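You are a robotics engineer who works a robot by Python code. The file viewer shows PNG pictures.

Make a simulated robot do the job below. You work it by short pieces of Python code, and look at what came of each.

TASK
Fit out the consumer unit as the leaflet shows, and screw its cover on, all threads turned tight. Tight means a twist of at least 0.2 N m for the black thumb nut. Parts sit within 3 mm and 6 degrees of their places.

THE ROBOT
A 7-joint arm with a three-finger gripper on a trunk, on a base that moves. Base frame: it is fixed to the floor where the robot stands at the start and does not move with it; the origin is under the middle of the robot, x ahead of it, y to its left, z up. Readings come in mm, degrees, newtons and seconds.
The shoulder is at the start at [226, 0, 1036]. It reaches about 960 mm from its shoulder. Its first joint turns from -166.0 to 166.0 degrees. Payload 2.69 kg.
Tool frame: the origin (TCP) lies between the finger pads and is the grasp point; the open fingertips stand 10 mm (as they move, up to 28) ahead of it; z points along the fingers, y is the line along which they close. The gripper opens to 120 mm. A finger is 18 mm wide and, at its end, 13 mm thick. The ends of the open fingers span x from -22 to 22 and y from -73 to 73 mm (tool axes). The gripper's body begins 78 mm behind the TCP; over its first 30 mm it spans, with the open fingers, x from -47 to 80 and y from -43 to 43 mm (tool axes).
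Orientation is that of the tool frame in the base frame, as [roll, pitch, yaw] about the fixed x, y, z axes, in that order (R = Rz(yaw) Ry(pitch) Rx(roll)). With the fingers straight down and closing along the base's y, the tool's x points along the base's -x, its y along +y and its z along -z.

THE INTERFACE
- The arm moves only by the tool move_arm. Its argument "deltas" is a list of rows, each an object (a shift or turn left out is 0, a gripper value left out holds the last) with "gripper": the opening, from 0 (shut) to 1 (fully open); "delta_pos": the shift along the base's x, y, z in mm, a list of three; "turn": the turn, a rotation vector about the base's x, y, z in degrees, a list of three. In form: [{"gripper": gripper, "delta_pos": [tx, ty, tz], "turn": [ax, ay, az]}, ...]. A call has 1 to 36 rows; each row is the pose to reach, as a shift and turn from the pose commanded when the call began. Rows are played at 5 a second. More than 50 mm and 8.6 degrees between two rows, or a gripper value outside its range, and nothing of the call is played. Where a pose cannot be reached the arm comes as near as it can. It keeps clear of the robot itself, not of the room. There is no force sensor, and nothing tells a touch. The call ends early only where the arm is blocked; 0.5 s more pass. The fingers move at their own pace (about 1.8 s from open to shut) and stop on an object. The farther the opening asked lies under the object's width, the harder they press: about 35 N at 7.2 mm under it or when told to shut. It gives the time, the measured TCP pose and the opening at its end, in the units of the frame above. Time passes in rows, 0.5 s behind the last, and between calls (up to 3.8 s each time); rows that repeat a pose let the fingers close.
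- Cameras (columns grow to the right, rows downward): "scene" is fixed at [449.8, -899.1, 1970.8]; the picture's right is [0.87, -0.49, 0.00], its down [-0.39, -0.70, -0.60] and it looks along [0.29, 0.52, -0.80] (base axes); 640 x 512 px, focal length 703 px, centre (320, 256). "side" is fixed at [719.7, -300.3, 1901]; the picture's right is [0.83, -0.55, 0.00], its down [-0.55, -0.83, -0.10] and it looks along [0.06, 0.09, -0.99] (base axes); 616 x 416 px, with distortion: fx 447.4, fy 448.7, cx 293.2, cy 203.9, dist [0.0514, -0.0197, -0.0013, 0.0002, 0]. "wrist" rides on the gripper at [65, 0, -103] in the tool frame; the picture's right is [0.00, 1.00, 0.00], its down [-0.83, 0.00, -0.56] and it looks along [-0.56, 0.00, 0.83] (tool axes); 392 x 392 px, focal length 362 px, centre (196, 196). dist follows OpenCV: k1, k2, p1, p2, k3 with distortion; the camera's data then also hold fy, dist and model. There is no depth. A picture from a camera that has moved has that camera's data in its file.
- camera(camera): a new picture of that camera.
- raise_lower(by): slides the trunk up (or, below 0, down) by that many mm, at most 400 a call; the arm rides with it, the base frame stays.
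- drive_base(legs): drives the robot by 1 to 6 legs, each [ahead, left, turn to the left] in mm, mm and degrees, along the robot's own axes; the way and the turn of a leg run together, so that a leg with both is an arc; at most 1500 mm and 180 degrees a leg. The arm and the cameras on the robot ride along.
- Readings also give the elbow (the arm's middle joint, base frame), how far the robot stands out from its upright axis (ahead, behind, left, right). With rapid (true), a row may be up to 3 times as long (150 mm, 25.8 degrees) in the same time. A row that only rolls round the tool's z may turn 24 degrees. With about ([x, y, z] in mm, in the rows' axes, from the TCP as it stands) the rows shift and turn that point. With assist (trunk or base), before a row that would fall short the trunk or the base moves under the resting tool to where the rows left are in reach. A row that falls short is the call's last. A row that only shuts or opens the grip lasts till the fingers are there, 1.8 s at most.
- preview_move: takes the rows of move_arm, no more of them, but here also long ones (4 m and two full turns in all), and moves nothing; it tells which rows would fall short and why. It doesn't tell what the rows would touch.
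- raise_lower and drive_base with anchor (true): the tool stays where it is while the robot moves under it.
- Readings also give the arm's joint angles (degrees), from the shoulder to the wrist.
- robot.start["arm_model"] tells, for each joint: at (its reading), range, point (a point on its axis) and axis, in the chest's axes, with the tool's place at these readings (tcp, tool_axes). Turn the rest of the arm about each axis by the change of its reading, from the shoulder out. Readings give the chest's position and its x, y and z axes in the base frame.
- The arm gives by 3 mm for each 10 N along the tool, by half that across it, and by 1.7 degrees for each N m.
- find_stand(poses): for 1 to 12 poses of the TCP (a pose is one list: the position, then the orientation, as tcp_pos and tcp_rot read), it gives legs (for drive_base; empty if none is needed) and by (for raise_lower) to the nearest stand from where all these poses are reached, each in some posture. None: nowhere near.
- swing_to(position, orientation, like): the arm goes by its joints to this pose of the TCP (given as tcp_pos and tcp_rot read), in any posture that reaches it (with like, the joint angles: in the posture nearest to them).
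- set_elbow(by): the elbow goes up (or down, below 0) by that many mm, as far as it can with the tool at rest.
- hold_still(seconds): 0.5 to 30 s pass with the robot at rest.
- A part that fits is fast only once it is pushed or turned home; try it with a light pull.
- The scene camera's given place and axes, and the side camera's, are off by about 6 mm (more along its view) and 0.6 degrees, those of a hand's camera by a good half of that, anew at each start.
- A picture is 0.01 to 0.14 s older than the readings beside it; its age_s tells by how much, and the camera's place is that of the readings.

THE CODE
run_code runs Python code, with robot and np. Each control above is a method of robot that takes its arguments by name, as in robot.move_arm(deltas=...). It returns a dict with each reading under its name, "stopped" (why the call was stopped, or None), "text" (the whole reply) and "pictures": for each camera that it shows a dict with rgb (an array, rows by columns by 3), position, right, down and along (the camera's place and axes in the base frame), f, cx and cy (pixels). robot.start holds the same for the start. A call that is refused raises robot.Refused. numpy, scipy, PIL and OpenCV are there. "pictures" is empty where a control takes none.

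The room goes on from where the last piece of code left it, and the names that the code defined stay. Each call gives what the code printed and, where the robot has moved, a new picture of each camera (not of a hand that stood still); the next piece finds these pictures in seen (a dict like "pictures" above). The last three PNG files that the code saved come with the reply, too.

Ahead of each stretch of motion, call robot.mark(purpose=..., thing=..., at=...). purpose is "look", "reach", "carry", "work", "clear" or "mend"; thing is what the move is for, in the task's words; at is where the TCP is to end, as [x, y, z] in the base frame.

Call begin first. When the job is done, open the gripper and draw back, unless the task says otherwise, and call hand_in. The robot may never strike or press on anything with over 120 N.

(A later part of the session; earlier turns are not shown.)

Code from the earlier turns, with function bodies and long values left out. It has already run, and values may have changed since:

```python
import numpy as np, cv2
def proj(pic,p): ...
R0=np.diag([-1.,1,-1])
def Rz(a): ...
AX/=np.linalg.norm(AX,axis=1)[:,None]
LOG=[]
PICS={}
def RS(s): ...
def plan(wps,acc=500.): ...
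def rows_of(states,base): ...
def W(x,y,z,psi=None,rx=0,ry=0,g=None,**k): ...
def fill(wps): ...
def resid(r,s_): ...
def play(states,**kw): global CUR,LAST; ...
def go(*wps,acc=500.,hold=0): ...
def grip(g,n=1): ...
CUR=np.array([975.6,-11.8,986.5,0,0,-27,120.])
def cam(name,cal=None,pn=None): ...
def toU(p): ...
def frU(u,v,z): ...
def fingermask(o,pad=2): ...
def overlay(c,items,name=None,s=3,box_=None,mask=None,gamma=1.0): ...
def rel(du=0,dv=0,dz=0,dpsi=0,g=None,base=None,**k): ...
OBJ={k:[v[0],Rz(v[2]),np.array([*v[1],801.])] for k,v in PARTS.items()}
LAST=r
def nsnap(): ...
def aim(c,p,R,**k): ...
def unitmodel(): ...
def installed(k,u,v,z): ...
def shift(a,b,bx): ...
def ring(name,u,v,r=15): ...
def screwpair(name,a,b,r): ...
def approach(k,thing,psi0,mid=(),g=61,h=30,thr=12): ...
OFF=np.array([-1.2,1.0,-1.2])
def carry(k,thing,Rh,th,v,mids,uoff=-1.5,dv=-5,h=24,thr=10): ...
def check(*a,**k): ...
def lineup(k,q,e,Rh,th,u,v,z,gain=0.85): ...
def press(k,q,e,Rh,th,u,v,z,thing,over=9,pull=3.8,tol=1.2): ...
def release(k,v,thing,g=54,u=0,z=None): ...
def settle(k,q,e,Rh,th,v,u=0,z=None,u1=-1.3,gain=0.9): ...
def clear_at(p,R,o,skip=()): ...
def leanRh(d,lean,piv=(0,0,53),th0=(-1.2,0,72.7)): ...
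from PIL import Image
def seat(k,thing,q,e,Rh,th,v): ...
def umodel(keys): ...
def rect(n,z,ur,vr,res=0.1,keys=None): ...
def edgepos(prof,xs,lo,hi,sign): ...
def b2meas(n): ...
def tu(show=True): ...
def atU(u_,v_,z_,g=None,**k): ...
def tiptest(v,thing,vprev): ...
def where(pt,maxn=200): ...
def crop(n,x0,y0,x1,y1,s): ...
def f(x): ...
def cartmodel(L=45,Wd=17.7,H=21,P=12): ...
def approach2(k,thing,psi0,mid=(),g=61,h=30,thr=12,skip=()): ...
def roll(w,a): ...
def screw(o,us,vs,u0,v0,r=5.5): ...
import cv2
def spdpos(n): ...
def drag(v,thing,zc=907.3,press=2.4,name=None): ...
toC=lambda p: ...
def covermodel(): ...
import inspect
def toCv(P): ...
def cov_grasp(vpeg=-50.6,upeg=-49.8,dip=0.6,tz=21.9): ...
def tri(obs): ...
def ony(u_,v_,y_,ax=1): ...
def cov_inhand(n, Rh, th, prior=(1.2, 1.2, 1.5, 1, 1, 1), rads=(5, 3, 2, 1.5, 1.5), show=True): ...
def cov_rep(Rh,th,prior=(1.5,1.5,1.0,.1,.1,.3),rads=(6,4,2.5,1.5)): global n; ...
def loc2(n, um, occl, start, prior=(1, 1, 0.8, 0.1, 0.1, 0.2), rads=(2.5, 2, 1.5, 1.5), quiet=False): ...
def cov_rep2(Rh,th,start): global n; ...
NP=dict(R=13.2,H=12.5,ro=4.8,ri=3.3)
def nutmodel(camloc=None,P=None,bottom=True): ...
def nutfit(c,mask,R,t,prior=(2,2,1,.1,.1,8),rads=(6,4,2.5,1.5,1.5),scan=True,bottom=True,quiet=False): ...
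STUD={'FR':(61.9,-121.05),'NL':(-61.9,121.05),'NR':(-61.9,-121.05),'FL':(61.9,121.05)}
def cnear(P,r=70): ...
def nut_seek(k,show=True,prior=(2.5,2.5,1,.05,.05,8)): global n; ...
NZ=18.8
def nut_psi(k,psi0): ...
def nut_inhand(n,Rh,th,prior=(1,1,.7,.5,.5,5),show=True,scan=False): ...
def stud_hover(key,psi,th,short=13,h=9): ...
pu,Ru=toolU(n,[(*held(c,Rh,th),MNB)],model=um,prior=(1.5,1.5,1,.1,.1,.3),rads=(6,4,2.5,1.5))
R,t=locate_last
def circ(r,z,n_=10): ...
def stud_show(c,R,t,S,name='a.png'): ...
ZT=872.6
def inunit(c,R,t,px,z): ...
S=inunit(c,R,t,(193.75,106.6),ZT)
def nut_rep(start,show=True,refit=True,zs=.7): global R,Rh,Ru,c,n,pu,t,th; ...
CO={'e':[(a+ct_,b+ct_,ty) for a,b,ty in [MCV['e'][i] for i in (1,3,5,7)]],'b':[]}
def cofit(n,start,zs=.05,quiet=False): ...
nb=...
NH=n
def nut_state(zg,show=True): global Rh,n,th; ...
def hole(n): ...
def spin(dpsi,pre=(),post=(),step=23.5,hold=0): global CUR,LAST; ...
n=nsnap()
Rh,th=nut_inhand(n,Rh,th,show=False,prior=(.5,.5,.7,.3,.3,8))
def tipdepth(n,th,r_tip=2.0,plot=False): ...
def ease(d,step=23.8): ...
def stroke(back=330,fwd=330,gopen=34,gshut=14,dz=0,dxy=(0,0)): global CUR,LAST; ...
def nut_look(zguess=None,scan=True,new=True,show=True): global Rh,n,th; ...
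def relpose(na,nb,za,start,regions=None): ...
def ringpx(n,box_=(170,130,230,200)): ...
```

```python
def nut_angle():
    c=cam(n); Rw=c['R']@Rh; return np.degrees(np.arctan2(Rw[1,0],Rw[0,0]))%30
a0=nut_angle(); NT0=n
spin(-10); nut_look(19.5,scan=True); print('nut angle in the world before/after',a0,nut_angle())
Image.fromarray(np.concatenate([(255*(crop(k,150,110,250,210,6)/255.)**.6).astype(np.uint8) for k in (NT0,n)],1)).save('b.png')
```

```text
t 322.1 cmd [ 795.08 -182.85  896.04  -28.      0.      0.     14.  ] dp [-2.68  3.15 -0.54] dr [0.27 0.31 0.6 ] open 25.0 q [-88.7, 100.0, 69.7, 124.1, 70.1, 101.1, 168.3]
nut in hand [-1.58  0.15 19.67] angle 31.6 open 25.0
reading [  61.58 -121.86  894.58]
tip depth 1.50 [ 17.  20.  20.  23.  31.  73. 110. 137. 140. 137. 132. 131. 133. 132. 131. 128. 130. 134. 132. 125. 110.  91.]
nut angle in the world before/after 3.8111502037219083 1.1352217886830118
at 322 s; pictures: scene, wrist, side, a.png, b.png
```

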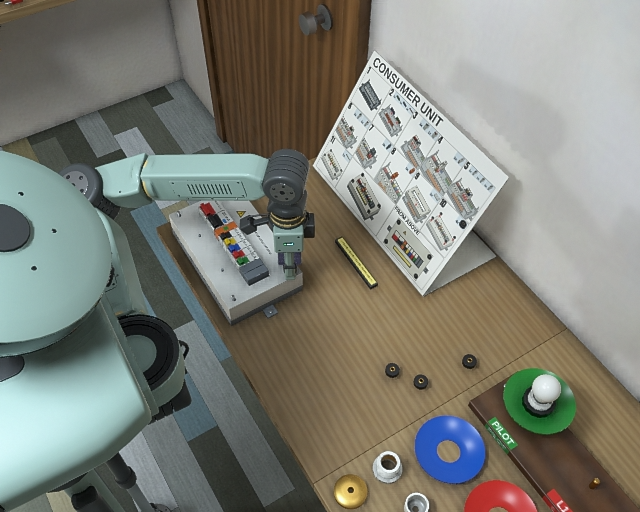

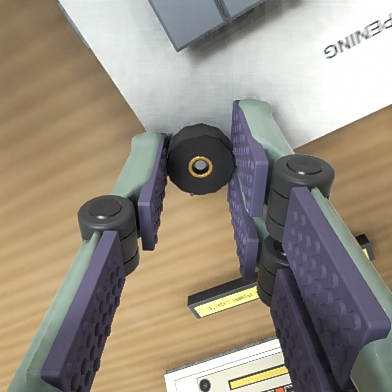

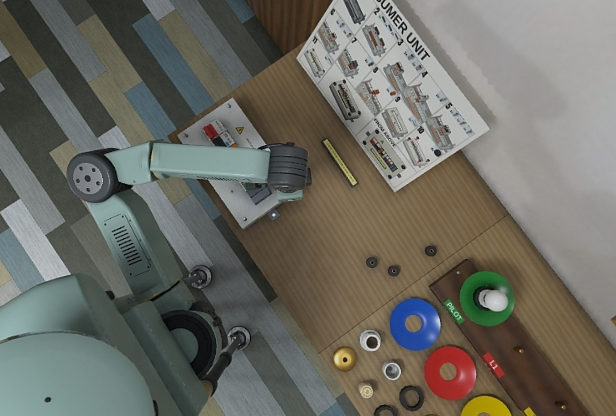

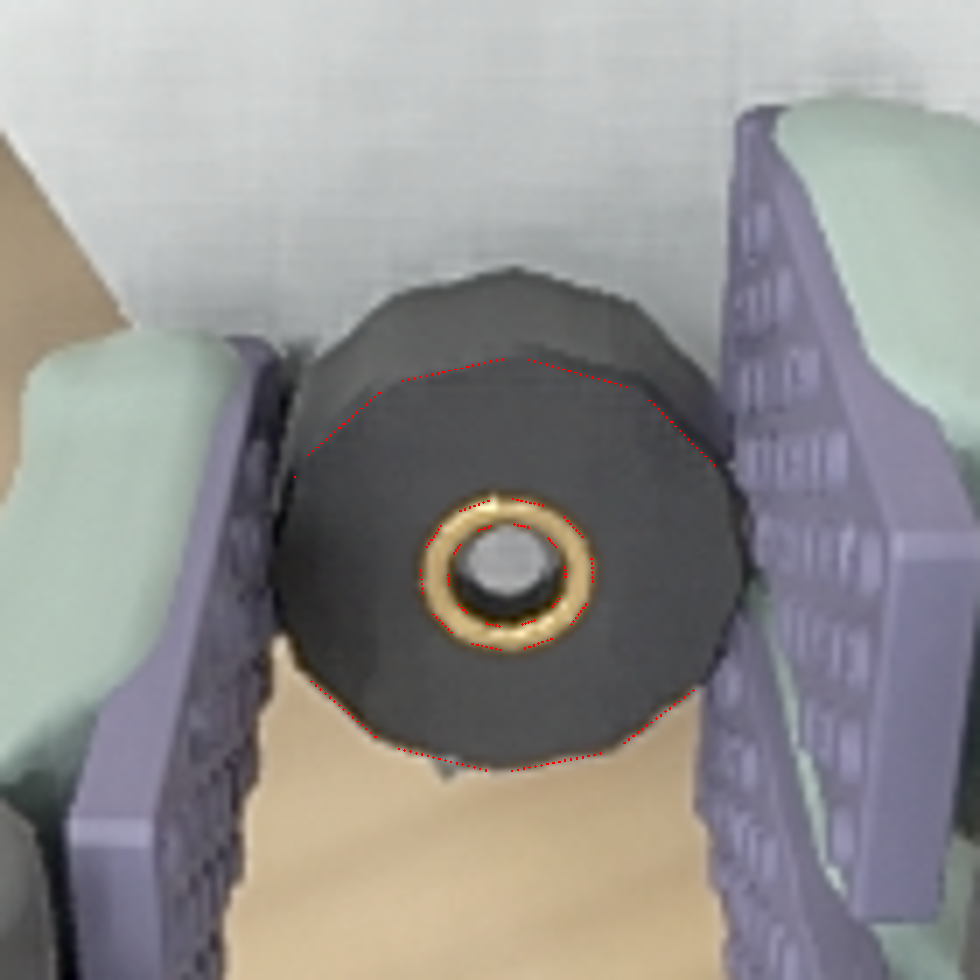

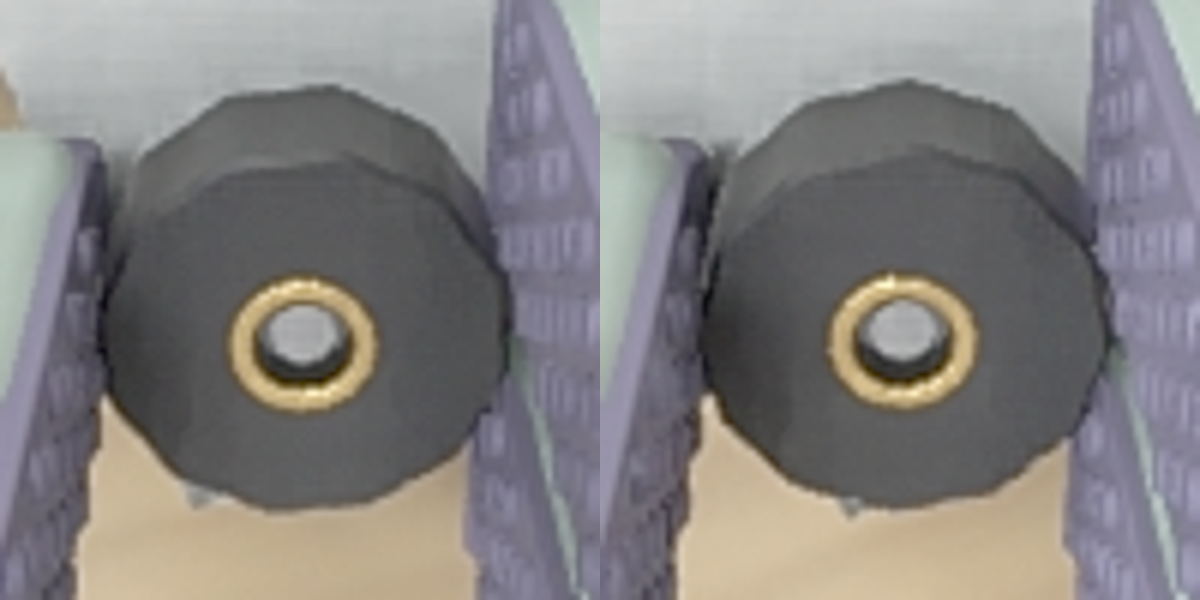

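```python
src=inspect.getsource(plan).replace('def plan(wps,acc=500.)','def plan2(wps,acc=500.)').replace('ang*5.85','ang*2.2'); exec(src)
def gofast(*wps,dry=False):
    """upright moves with a quick wrist roll"""
    global CUR,LAST
    st=plan2(fill(list(wps))); assert len(st)<=36 and np.abs(st[:,4:6]).max()<1e-6
    rows=[{'gripper':float(s_[6]/120),'delta_pos':[float(x) for x in s_[:3]-CUR[:3]],'turn':[0.,0.,float(s_[3]-CUR[3])]} for s_ in st]
    d=np.diff(np.r_[[CUR],st],axis=0); print(len(st),'rows, max step %.0f mm %.1f deg'%(np.linalg.norm(d[:,:3],axis=1).max(),np.abs(d[:,3]).max()))
    if dry: print(robot.preview_move(deltas=rows)['text']); return
    r=robot.move_arm(deltas=rows,rapid=bool(np.abs(d[:,3]).max()>8.5)); LAST=r; CUR=st[-1].copy()
    dp,dr=resid(r,CUR); LOG.append((CUR.copy(),dp,dr,r['opening'],r['joint angles']))
    print('t',r['time'],'cmd',CUR,'dp',dp,'dr',dr,'open',r['opening'],'q',r['joint angles'])
    if r['stopped']: print('STOPPED',r['text']); raise RuntimeError('stopped')
def nut_done(k,key):
    OBJ[k]=[OBJ[k][0],np.eye(3),frU(*STUD[key],874.3)]
def to_nut(k,psi,zc=925,dry=False):
    P=OBJ[k][2]; hov=np.array([P[0],P[1],813.3+NZ+22])-OFF
    up=W(CUR[0],CUR[1],zc,CUR[3]+12,g=36,v=150,b=14)
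    dxy=(hov-CUR[:3])[:2]; e_=dxy/np.linalg.norm(dxy)
    return [up]+[W(*(hov[:2]-e_*45),max(hov[2]+35,zc-35),psi-18,g=38,b=30),W(*hov,psi,g=38,v=110)]
nut_done('nut1','FR')
wps=to_nut('nut2',150)
check(*wps,skip=('table','nut1'),thr=25); gofast(*wps,dry=True)
```

```text
clearance {'unit': (-1.0, [795.0, -183.0, 896.0]), 'blank1': (15.3, [795.0, -183.0, 896.0]), 'blank2': (20.3, [795.0, -183.0, 896.0]), 'cover': (9.1, [795.0, -183.0, 896.0]), 'nut2': (15.6, [869.0, -438.0, 855.0]), 'nut3': (20.3, [869.0, -438.0, 855.0])}
Traceback (most recent call last):
  File "code225", line 22, in <module>
    check(*wps,skip=('table','nut1'),thr=25); gofast(*wps,dry=True)
    ~~~~~^^^^^^^^^^^^^^^^^^^^^^^^^^^^^^^^^^^
  File "code84", line 21, in check
    k.setdefault('need',6); return _check(*a,**k)
                                   ~~~~~~^^^^^^^^
  File "code84", line 18, in check
    assert not bad, bad
           ^^^^^^^
AssertionError: {'unit': (-1.0, [795.0, -183.0, 896.0])}
at 322 s; pictures: none, as the robot has not moved
```

```python
def gofast(*wps,dry=False,preg=None):
    global CUR,LAST
    c0=CUR.copy()
    if preg is not None: CUR=CUR.copy(); CUR[6]=preg
    st=plan2(fill(list(wps)))
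    if preg is not None: st=np.r_[[CUR],st]
    CUR=c0
    assert len(st)<=36 and np.abs(st[:,4:6]).max()<1e-6
    rows=[{'gripper':float(s_[6]/120),'delta_pos':[float(x) for x in s_[:3]-CUR[:3]],'turn':[0.,0.,float(s_[3]-CUR[3])]} for s_ in st]
    d=np.diff(np.r_[[CUR],st],axis=0); print(len(st),'rows, max step %.0f mm %.1f deg'%(np.linalg.norm(d[:,:3],axis=1).max(),np.abs(d[:,3]).max()))
    if dry: print(robot.preview_move(deltas=rows)['text']); return
    r=robot.move_arm(deltas=rows,rapid=bool(np.abs(d[:,3]).max()>8.5)); LAST=r; CUR=st[-1].copy()
    dp,dr=resid(r,CUR); LOG.append((CUR.copy(),dp,dr,r['opening'],r['joint angles']))
    print('t',r['time'],'cmd',CUR,'dp',dp,'dr',dr,'open',r['opening'],'q',r['joint angles'])
    if r['stopped']: print('STOPPED',r['text']); raise RuntimeError('stopped')
wps=to_nut('nut2',150)
check(*wps,skip=('table','nut1','unit'),thr=25)
r=robot.preview_move(deltas=rows_of(plan(fill(wps))[::2],CUR)); print(r['text'])
```

```text
clearance {'blank1': (15.3, [795.0, -183.0, 896.0]), 'blank2': (20.3, [795.0, -183.0, 896.0]), 'cover': (9.1, [795.0, -183.0, 896.0]), 'nut2': (15.6, [869.0, -438.0, 855.0]), 'nut3': (20.3, [869.0, -438.0, 855.0])}
every row is in reach
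at 322 s; pictures: scene, wrist, side
```

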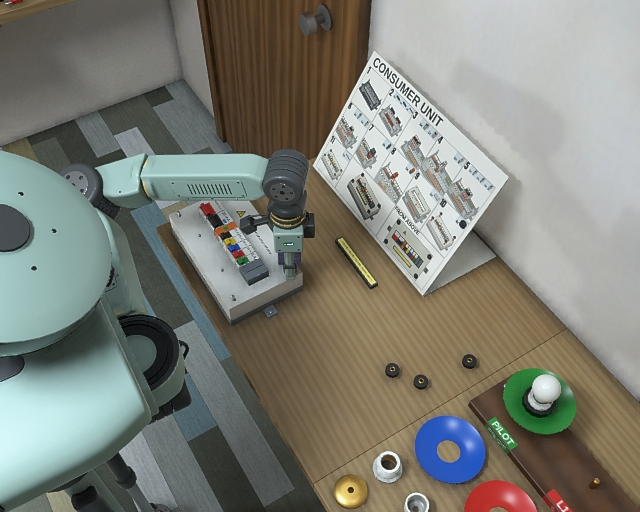

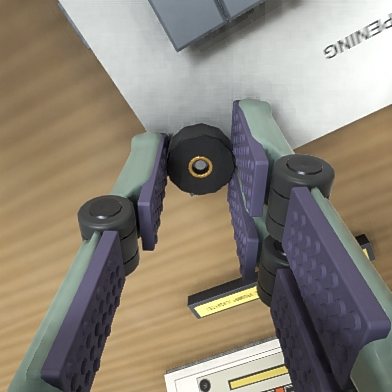

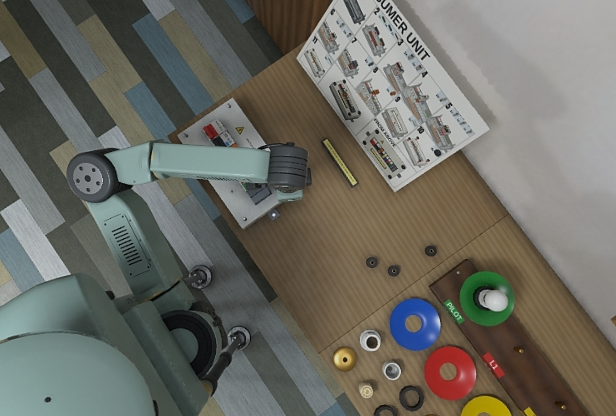

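```python
robot.mark(purpose='reach',thing='black thumb nut',at=[float(OBJ['nut2'][2][0]),float(OBJ['nut2'][2][1]),832.0])
gofast(*to_nut('nut2',150),preg=36)
c=nut_seek('nut2',prior=(2.5,2.5,.6,.05,.05,8))
```

```text
12 rows, max step 32 mm 21.3 deg
t 325.2 cmd [ 868.9  -438.38  855.3   150.      0.      0.     38.  ] dp [-0.3   1.48 -0.9 ] dr [ 0.21 -0.24  0.1 ] open 37.5 q [-47.2, 108.2, 83.4, 117.2, 71.1, 87.6, -40.7]
nut fit score 0.56 [ 866.51 -434.55  813.48]
yaw 2.418643848338469 in tool [-2.71 -1.24 40.49]
at 325 s; pictures: scene, wrist, side, a.png
```

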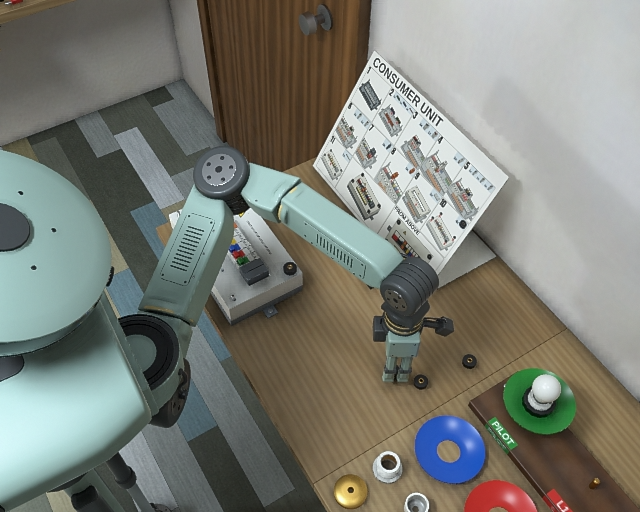

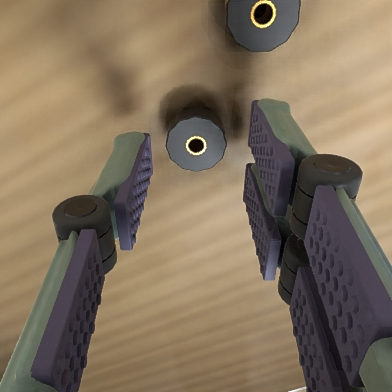

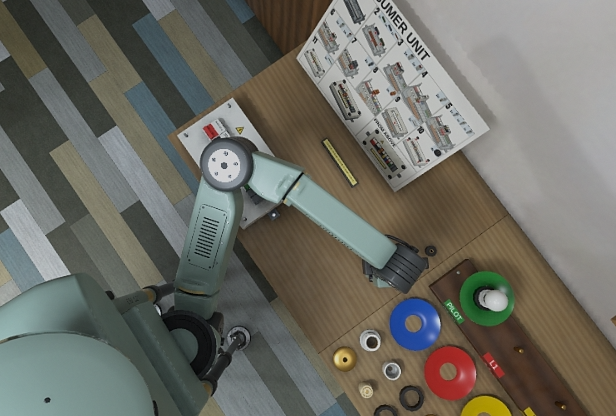

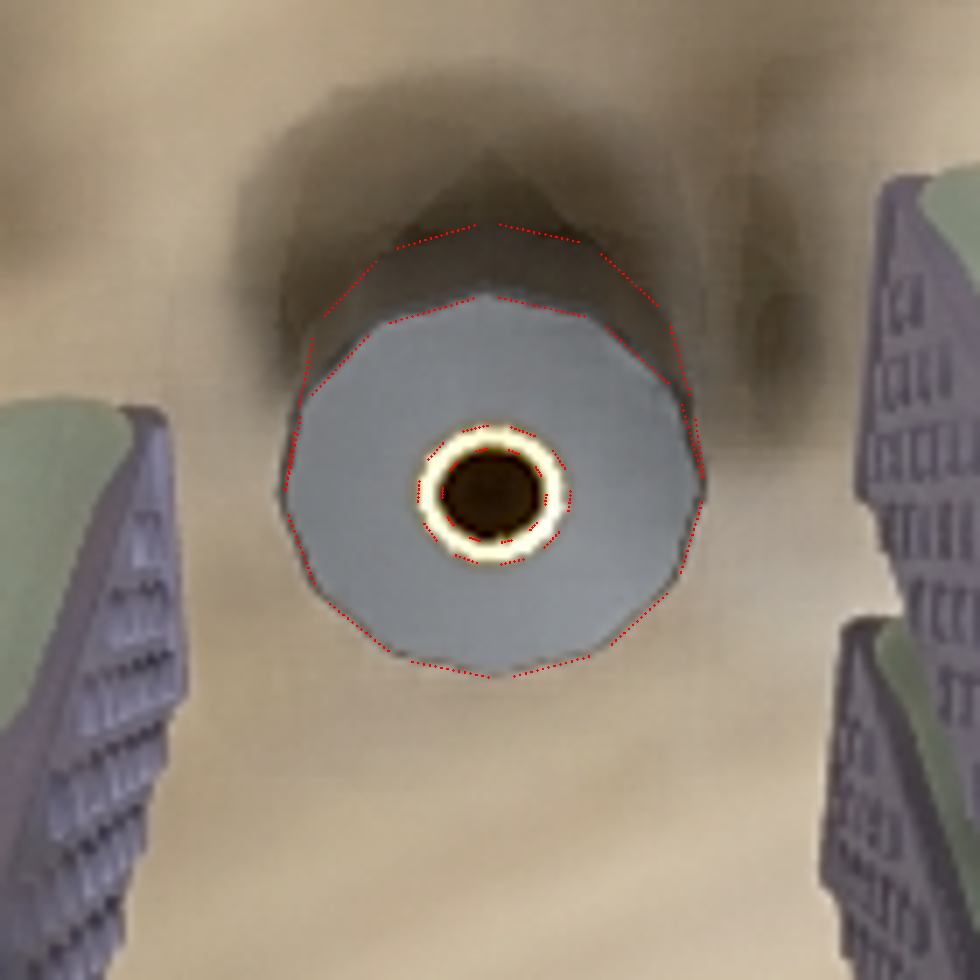

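```python
def nut_pick(k,c,psi0):
    global Rh,th,n
    ps=nut_psi(k,psi0); pg=OBJ[k][2]+[0,0,NZ]
    w_=aim(c,pg,Rz(ps)@R0,v=70,g=37); check(w_,skip=('table',),thr=12); go(w_)
    c=nut_seek(k,prior=(2,2,1,.05,.05,3),show=False)
    Rh=c['R'].T@OBJ[k][1]; th=c['R'].T@(OBJ[k][2]-c['p'])
    if abs(th[0])>0.9 or abs(th[2]-NZ)>1.6:
        d=c['R']@(th-[0,0,NZ]); s1=CUR.copy(); s1[:3]+=d; s1[6]=33; s2=s1.copy(); s2[6]=14; play([s1,s2]); th=np.array([0,0,NZ])
    else: grip(14)
    th[1]=0; nut_look(th[2],scan=True)
m_=fingermask(PICS[n]['open']); R_,t_,mm=nutfit(c,m_,OBJ['nut3'][1],OBJ['nut3'][2]+[-1,2.5,0],prior=(2.5,2.5,.5,.05,.05,8),rads=(7,5,3,2,1.5))
nut_pick('nut2',c,165)
```

```text
nut fit score 0.60 [ 899.38 -480.59  813.42]
clearance {'nut2': (3.3, [868.0, -437.0, 841.0]), 'nut3': (8.6, [867.0, -436.0, 834.0])}
t 327.0 cmd [ 867.34 -435.82  833.61  167.13    0.      0.     37.  ] dp [-0.14  2.32 -1.61] dr [-0.08  0.12  0.27] open 37.5 q [-48.0, 108.7, 86.8, 118.5, 71.9, 83.8, -57.5]
nut fit score 0.61 [ 866.71 -434.88  810.85]
yaw 1.5910913915382572 in tool [-0.73  1.84 20.85]
t 327.9 cmd [ 866.22 -437.46  831.56  167.13    0.      0.     14.  ] dp [-0.52  0.86  0.54] dr [-0.08  0.12  0.27] open 25.3 q [-47.8, 108.8, 86.9, 118.9, 71.9, 83.6, -58.0]
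nut in hand [ 1.13 -0.25 19.52] angle -15.1 open 25.3
reading [ 123.65 -380.28  831.22]
tip depth 6.95 [24. 23. 21. 19. 18. 17. 16. 15. 14. 13. 14. 15. 15. 16. 17. 18. 19. 20. 19. 17. 31. 58.]
at 328 s; pictures: scene, wrist, side, a.png
```

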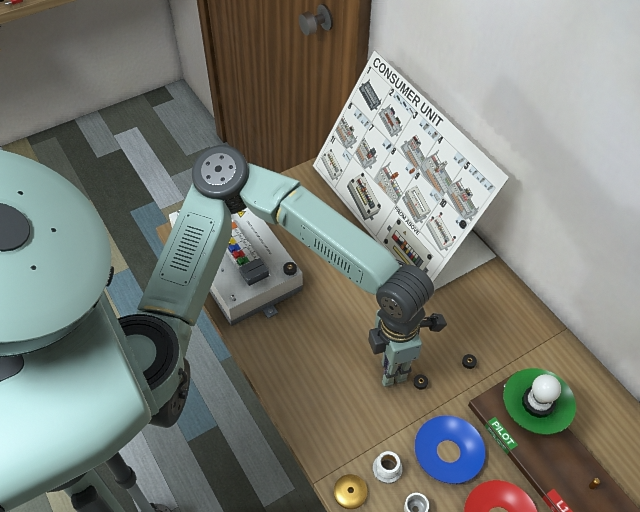

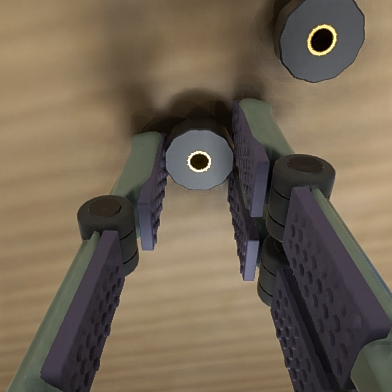

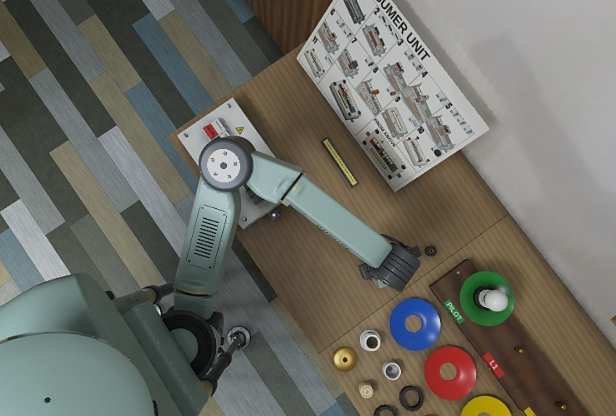

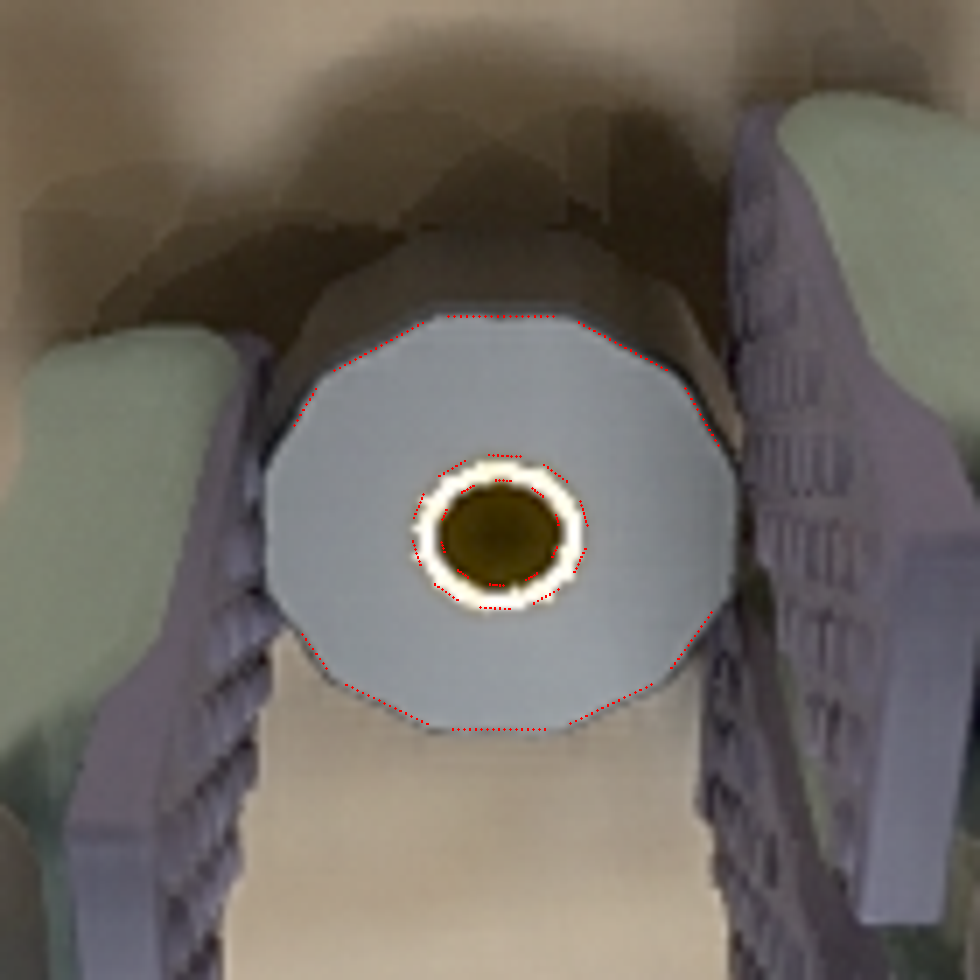

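```python
OBJ['nut3'][1]=R_; OBJ['nut3'][2]=t_
def to_stud(k,key,psi,zc=934):
    ph=stud_hover(key,psi,th); dxy=(ph-CUR[:3])[:2]; L=np.linalg.norm(dxy); e_=dxy/L; dp=psi-CUR[3]
    return [W(*(CUR[:2]+e_*8),CUR[2]+45,CUR[3]+4,v=170,b=25),W(*(CUR[:2]+e_*min(150,L*.5)),zc,CUR[3]+dp*min(150,L*.5)/L,b=40),W(*(ph[:2]-e_*22),zc,psi-dp*15/L,b=16),W(*ph,psi,v=100)]
KEY='NL'; wps=to_stud('nut2',KEY,336)
check(*wps,skip=('table','nut2'),heldp=(OBJ['nut2'][0],Rh,th),o=25,thr=20)
print(robot.preview_move(deltas=rows_of(plan(fill(wps))[::2],CUR))['text'])
robot.mark(purpose='carry',thing='black thumb nut',at=[float(x) for x in frU(*STUD[KEY],898)])
gofast(*wps)
def stud_view():
    global n,Rh,th,c,R,t,pu,Ru
    n=nsnap(); Rh,th=nut_inhand(n,Rh,th,show=False,prior=(.7,.5,.5,.3,.3,6))
    r0=toU(cam(n)['p']); print('reading',r0)
    c,R,t,pu,Ru=cofit(n,(r0[0],r0[1],0.5*(r0[2]+CUR[2]-1.0)-0.6)); print('tool',pu)
    overlay(c,[(unitmodel(),R,t)],'b.png',s=2.5,mask=fingermask(PICS[n]['open'],0))
    P=R@np.array([*STUD[KEY],ZT])+t; u_,v_=proj(c,[P])[0].astype(int)
    m={'e':circ(2,0)+circ(3,-12),'b':[]}
    overlay(c,[(m,R,P)],'a.png',s=20,box_=(u_-22,v_-28,u_+22,v_+16)); print('crop origin',u_-22,v_-28,'model tip',proj(c,[P])[0])
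stud_view()
```

```text
clearance {'unit': (8.9, [677.0, 52.0, 916.0]), 'nut3': (8.9, [866.0, -437.0, 832.0]), 'green': (18.3, [740.0, -112.0, 934.0]), 'red': (16.7, [734.0, -96.0, 934.0]), 'blue': (16.6, [725.0, -74.0, 934.0]), 'yellow': (16.5, [719.0, -57.0, 934.0]), 'black': (16.5, [715.0, -46.0, 934.0]), 'rcd': (16.4, [704.0, -18.0, 934.0]), 'main': (8.6, [679.0, 47.0, 920.0])}
every row is in reach
15 rows, max step 44 mm 14.6 deg
t 331.4 cmd [676.72  51.6  915.92 336.     0.     0.    14.  ] dp [-2.32  2.1  -0.82] dr [0.25 0.33 0.2 ] open 25.3 q [-119.2, 109.7, 77.4, 108.4, 67.6, 95.3, -148.6]
nut in hand [ 1.05 -0.31 19.25] angle -14.1 open 25.3
reading [-49.22 116.4  914.72]
fit dx [ 0.6  -0.64  0.   -0.   -0.   -0.19] sd [0.11 0.1  0.05 0.03 0.03 0.12] n 65 inl 42 med 0.31
tool [-49.81 117.05 914.22]
crop origin 173 83 model tip [195.55 111.41]
at 331 s; pictures: scene, wrist, side, b.png, a.png
```

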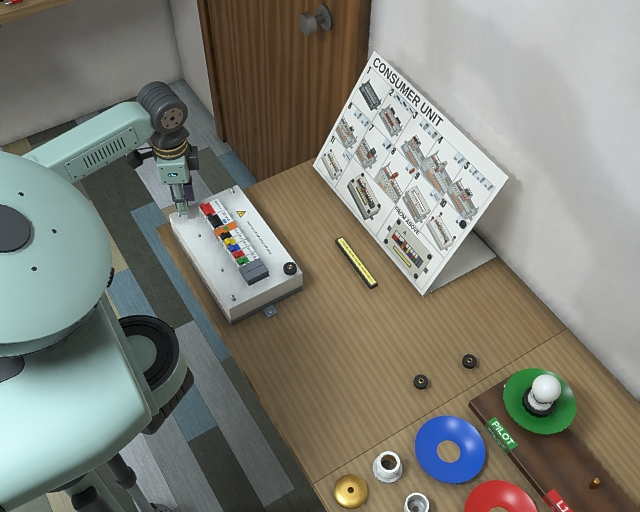

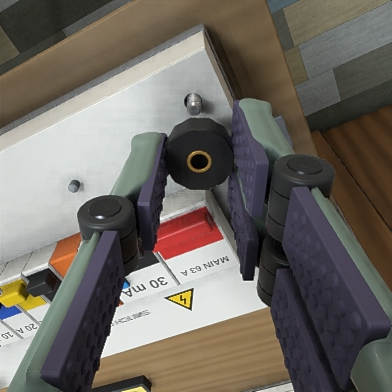

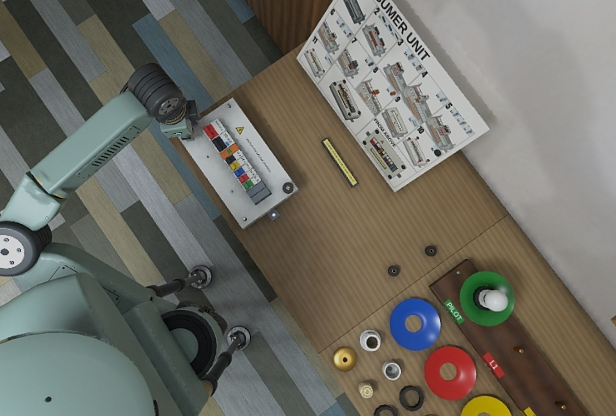

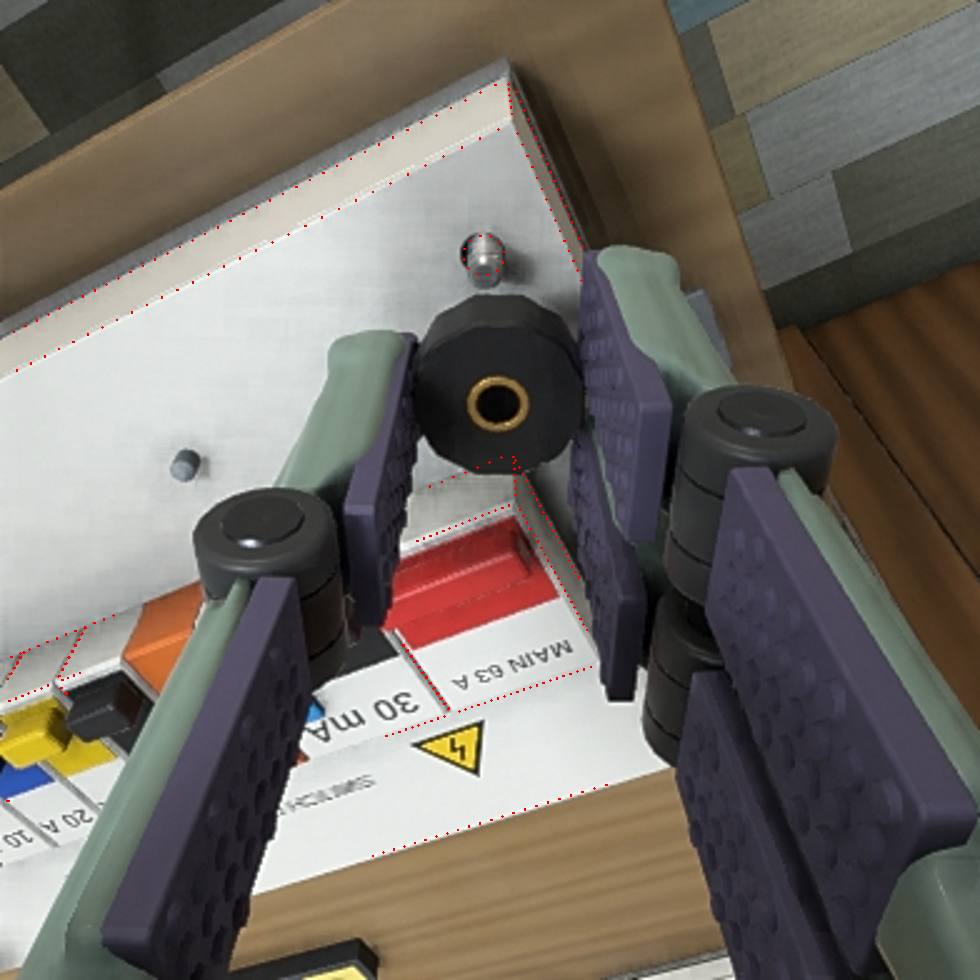

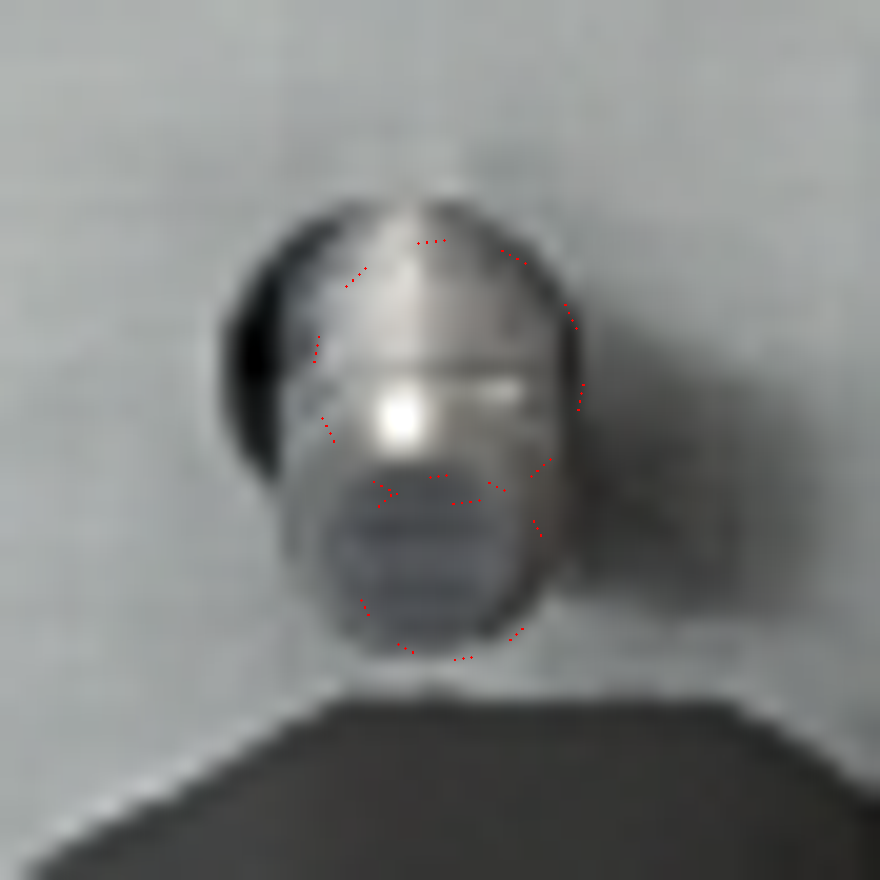

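```python
def over_stud(px,dpsi=0,h=3):
    global S,n,c,R,t,pu,Ru,nb,NH
    S=inunit(c,R,t,px,ZT); Rn=Rz(dpsi)@Ru; nb=pu+Rn@(th+[0,0,NP['H']]); d_=S+[0,0,h]-nb; print('stud',S,'move',d_)
    go(rel(d_[0],d_[1],d_[2]+1.5,dpsi,v=120 if dpsi else 50,b=1.5),rel(d_[0],d_[1],d_[2],dpsi,v=20))
    n=nsnap(); NH=n
    c,R,t,pu,Ru=cofit(n,pu+d_); nb=pu+Ru@(th+[0,0,NP['H']]); print('reading',toU(c['p']),'tool',pu,'nut-stud',nb-S)
    overlay(c,[(CO,R,t)],'a.png',s=2.5,mask=fingermask(PICS[n]['open'],0))
over_stud((193.85,110.75),dpsi=12)
```

```text
stud [-62.46 120.54 872.6 ] move [-11.35   3.41  -7.07]
t 332.9 cmd [665.25  54.61 908.85 348.     0.     0.    14.  ] dp [-1.25  2.69 -0.15] dr [0.14 0.18 0.4 ] open 25.3 q [-119.9, 105.5, 75.5, 109.3, 70.5, 98.3, -161.2]
fit dx [-0.49  0.63  0.   -0.   -0.   -0.24] sd [0.11 0.11 0.05 0.03 0.03 0.12] n 57 inl 38 med 0.34
reading [-59.31 119.7  908.3 ] tool [-60.69 119.81 907.14] nut-stud [ 0.57 -0.73  2.99]
at 333 s; pictures: scene, wrist, side, a.png
```

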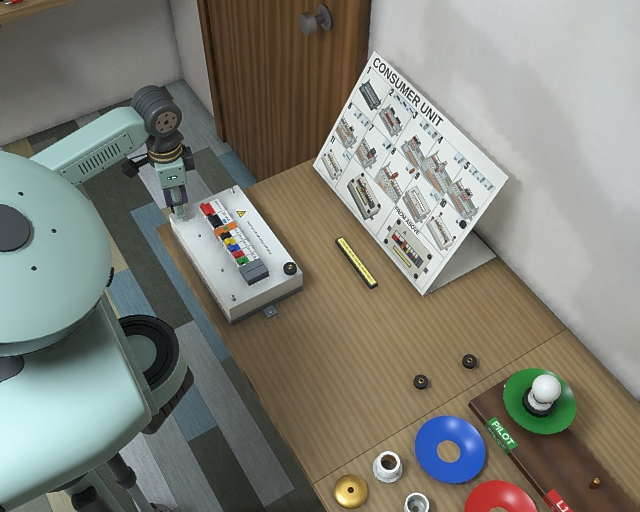

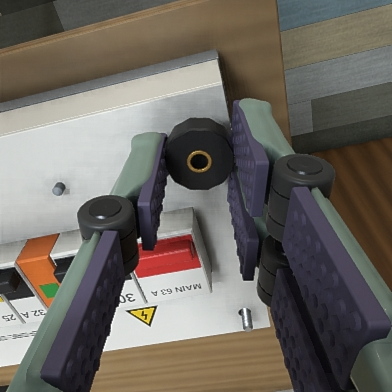

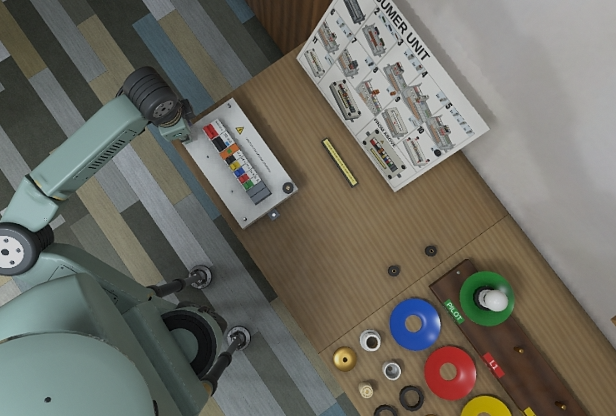

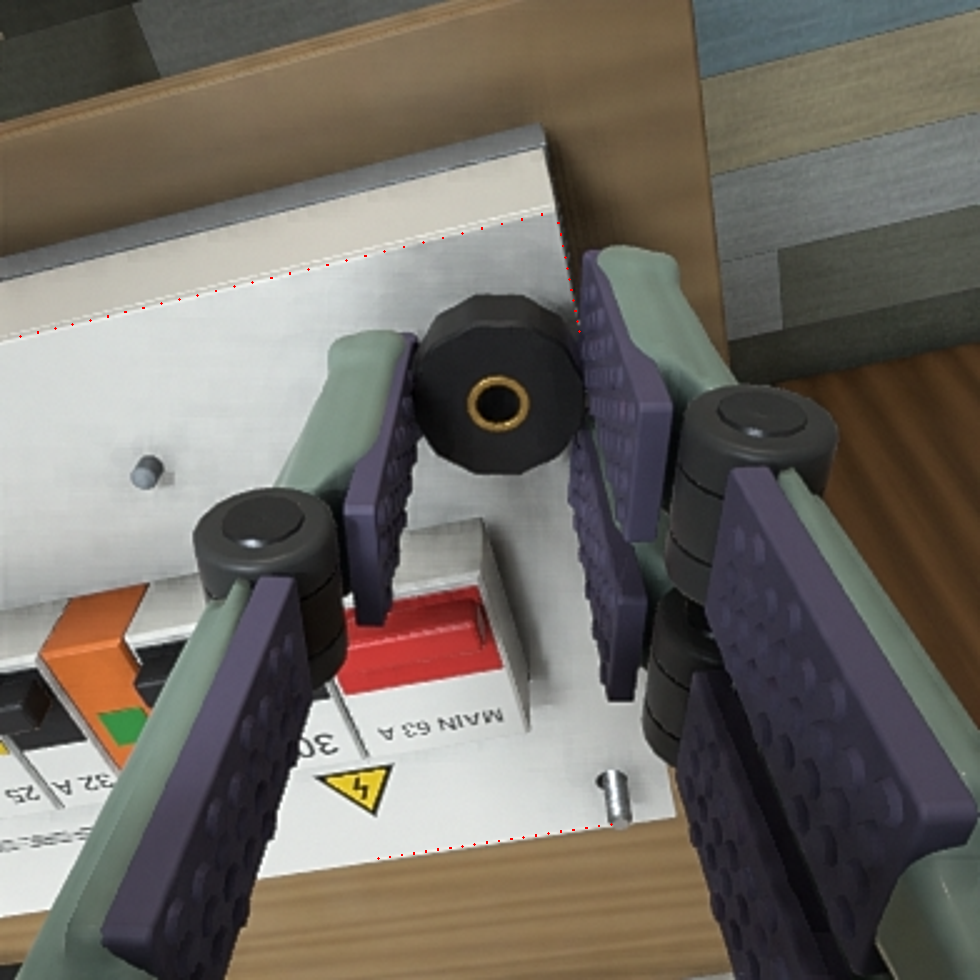

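```python
e_=S-nb
go(rel(e_[0]*.9,e_[1]*.9,-1.5,v=12,b=.7),rel(e_[0]*.9,e_[1]*.9,-12.5,v=22))
nut_look(19.3,scan=False)
```

```text
t 334.0 cmd [664.71  55.25 896.35 348.     0.     0.    14.  ] dp [-0.91  1.55 -0.05] dr [0.12 0.08 0.4 ] open 25.3 q [-119.9, 103.4, 75.8, 110.4, 72.6, 98.3, -161.8]
nut in hand [ 1.29 -0.21 18.83] angle -14.4 open 25.3
reading [-60.24 120.51 896.07]
tip depth 5.90 [13. 13. 15. 14. 14. 14. 13. 13. 13. 13. 12. 12. 13. 16. 34. 46. 47. 46. 45. 44. 44. 43.]
at 334 s; pictures: scene, wrist, side, a.png
```

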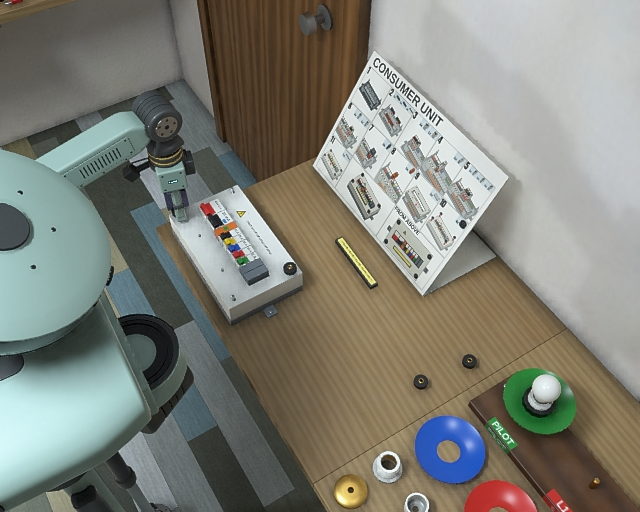

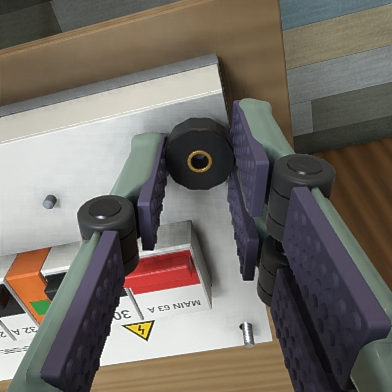

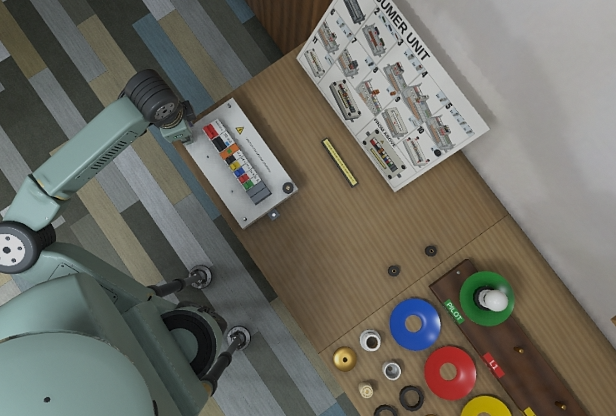

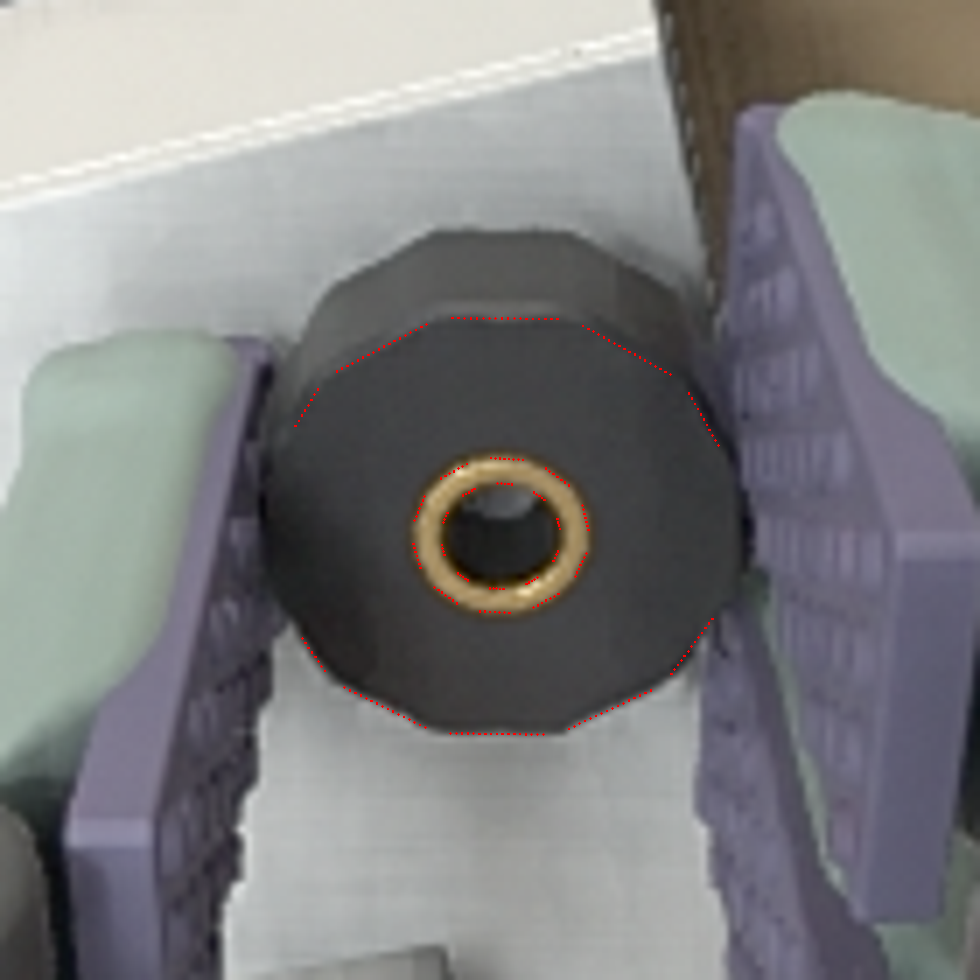

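```python
def first_stroke(fwd=330,dz=-2.0):
    global CUR,LAST,AX
    ecc=np.array([th[0],th[1]+0.1,0]); AX=(CUR[:3]+RS(CUR)@ecc)[:2]; st=[]; s_=CUR.copy(); z0=CUR[2]
    for i,x in enumerate(ease(-fwd)):
        s_=s_.copy(); s_[3]+=x; s_[:2]=AX-(RS(s_)@ecc)[:2]; s_[2]=z0+dz*min(1,(i+1)/2); st.append(s_)
    rows=[{'gripper':float(s_[6]/120),'delta_pos':[float(x) for x in s_[:3]-CUR[:3]],'turn':[0.,0.,float(s_[3]-CUR[3])]} for s_ in st]
    r=robot.move_arm(deltas=rows,rapid=True); LAST=r; CUR=st[-1].copy()
    dp,dr=resid(r,CUR); LOG.append((CUR.copy(),dp,dr,r['opening'],r['joint angles']))
    print('t',r['time'],'cmd',CUR,'dp',dp,'dr',dr,'open',r['opening'],'q',r['joint angles'])
    if r['stopped']: print('STOPPED',r['text']); raise RuntimeError('stopped')
robot.mark(purpose='work',thing='black thumb nut',at=[float(x) for x in frU(*STUD[KEY],893)])
first_stroke(); nut_look(19,scan=False)
```

```text
t 337.4 cmd [664.62  55.91 894.35  18.     0.     0.    14.  ] dp [-0.62  2.89  2.15] dr [0.41 0.03 0.4 ] open 25.3 q [-119.0, 99.9, 73.8, 110.3, 75.2, 101.4, 167.3]
nut in hand [ 1.14 -0.14 18.96] angle -14.8 open 25.3
reading [-59.97 121.72 896.24]
tip depth 4.70 [16. 16. 19. 19. 18. 18. 18. 18. 18. 18. 18. 30. 42. 54. 57. 56. 55. 55. 55. 54. 51. 49.]
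at 337 s; pictures: scene, wrist, side, a.png
```

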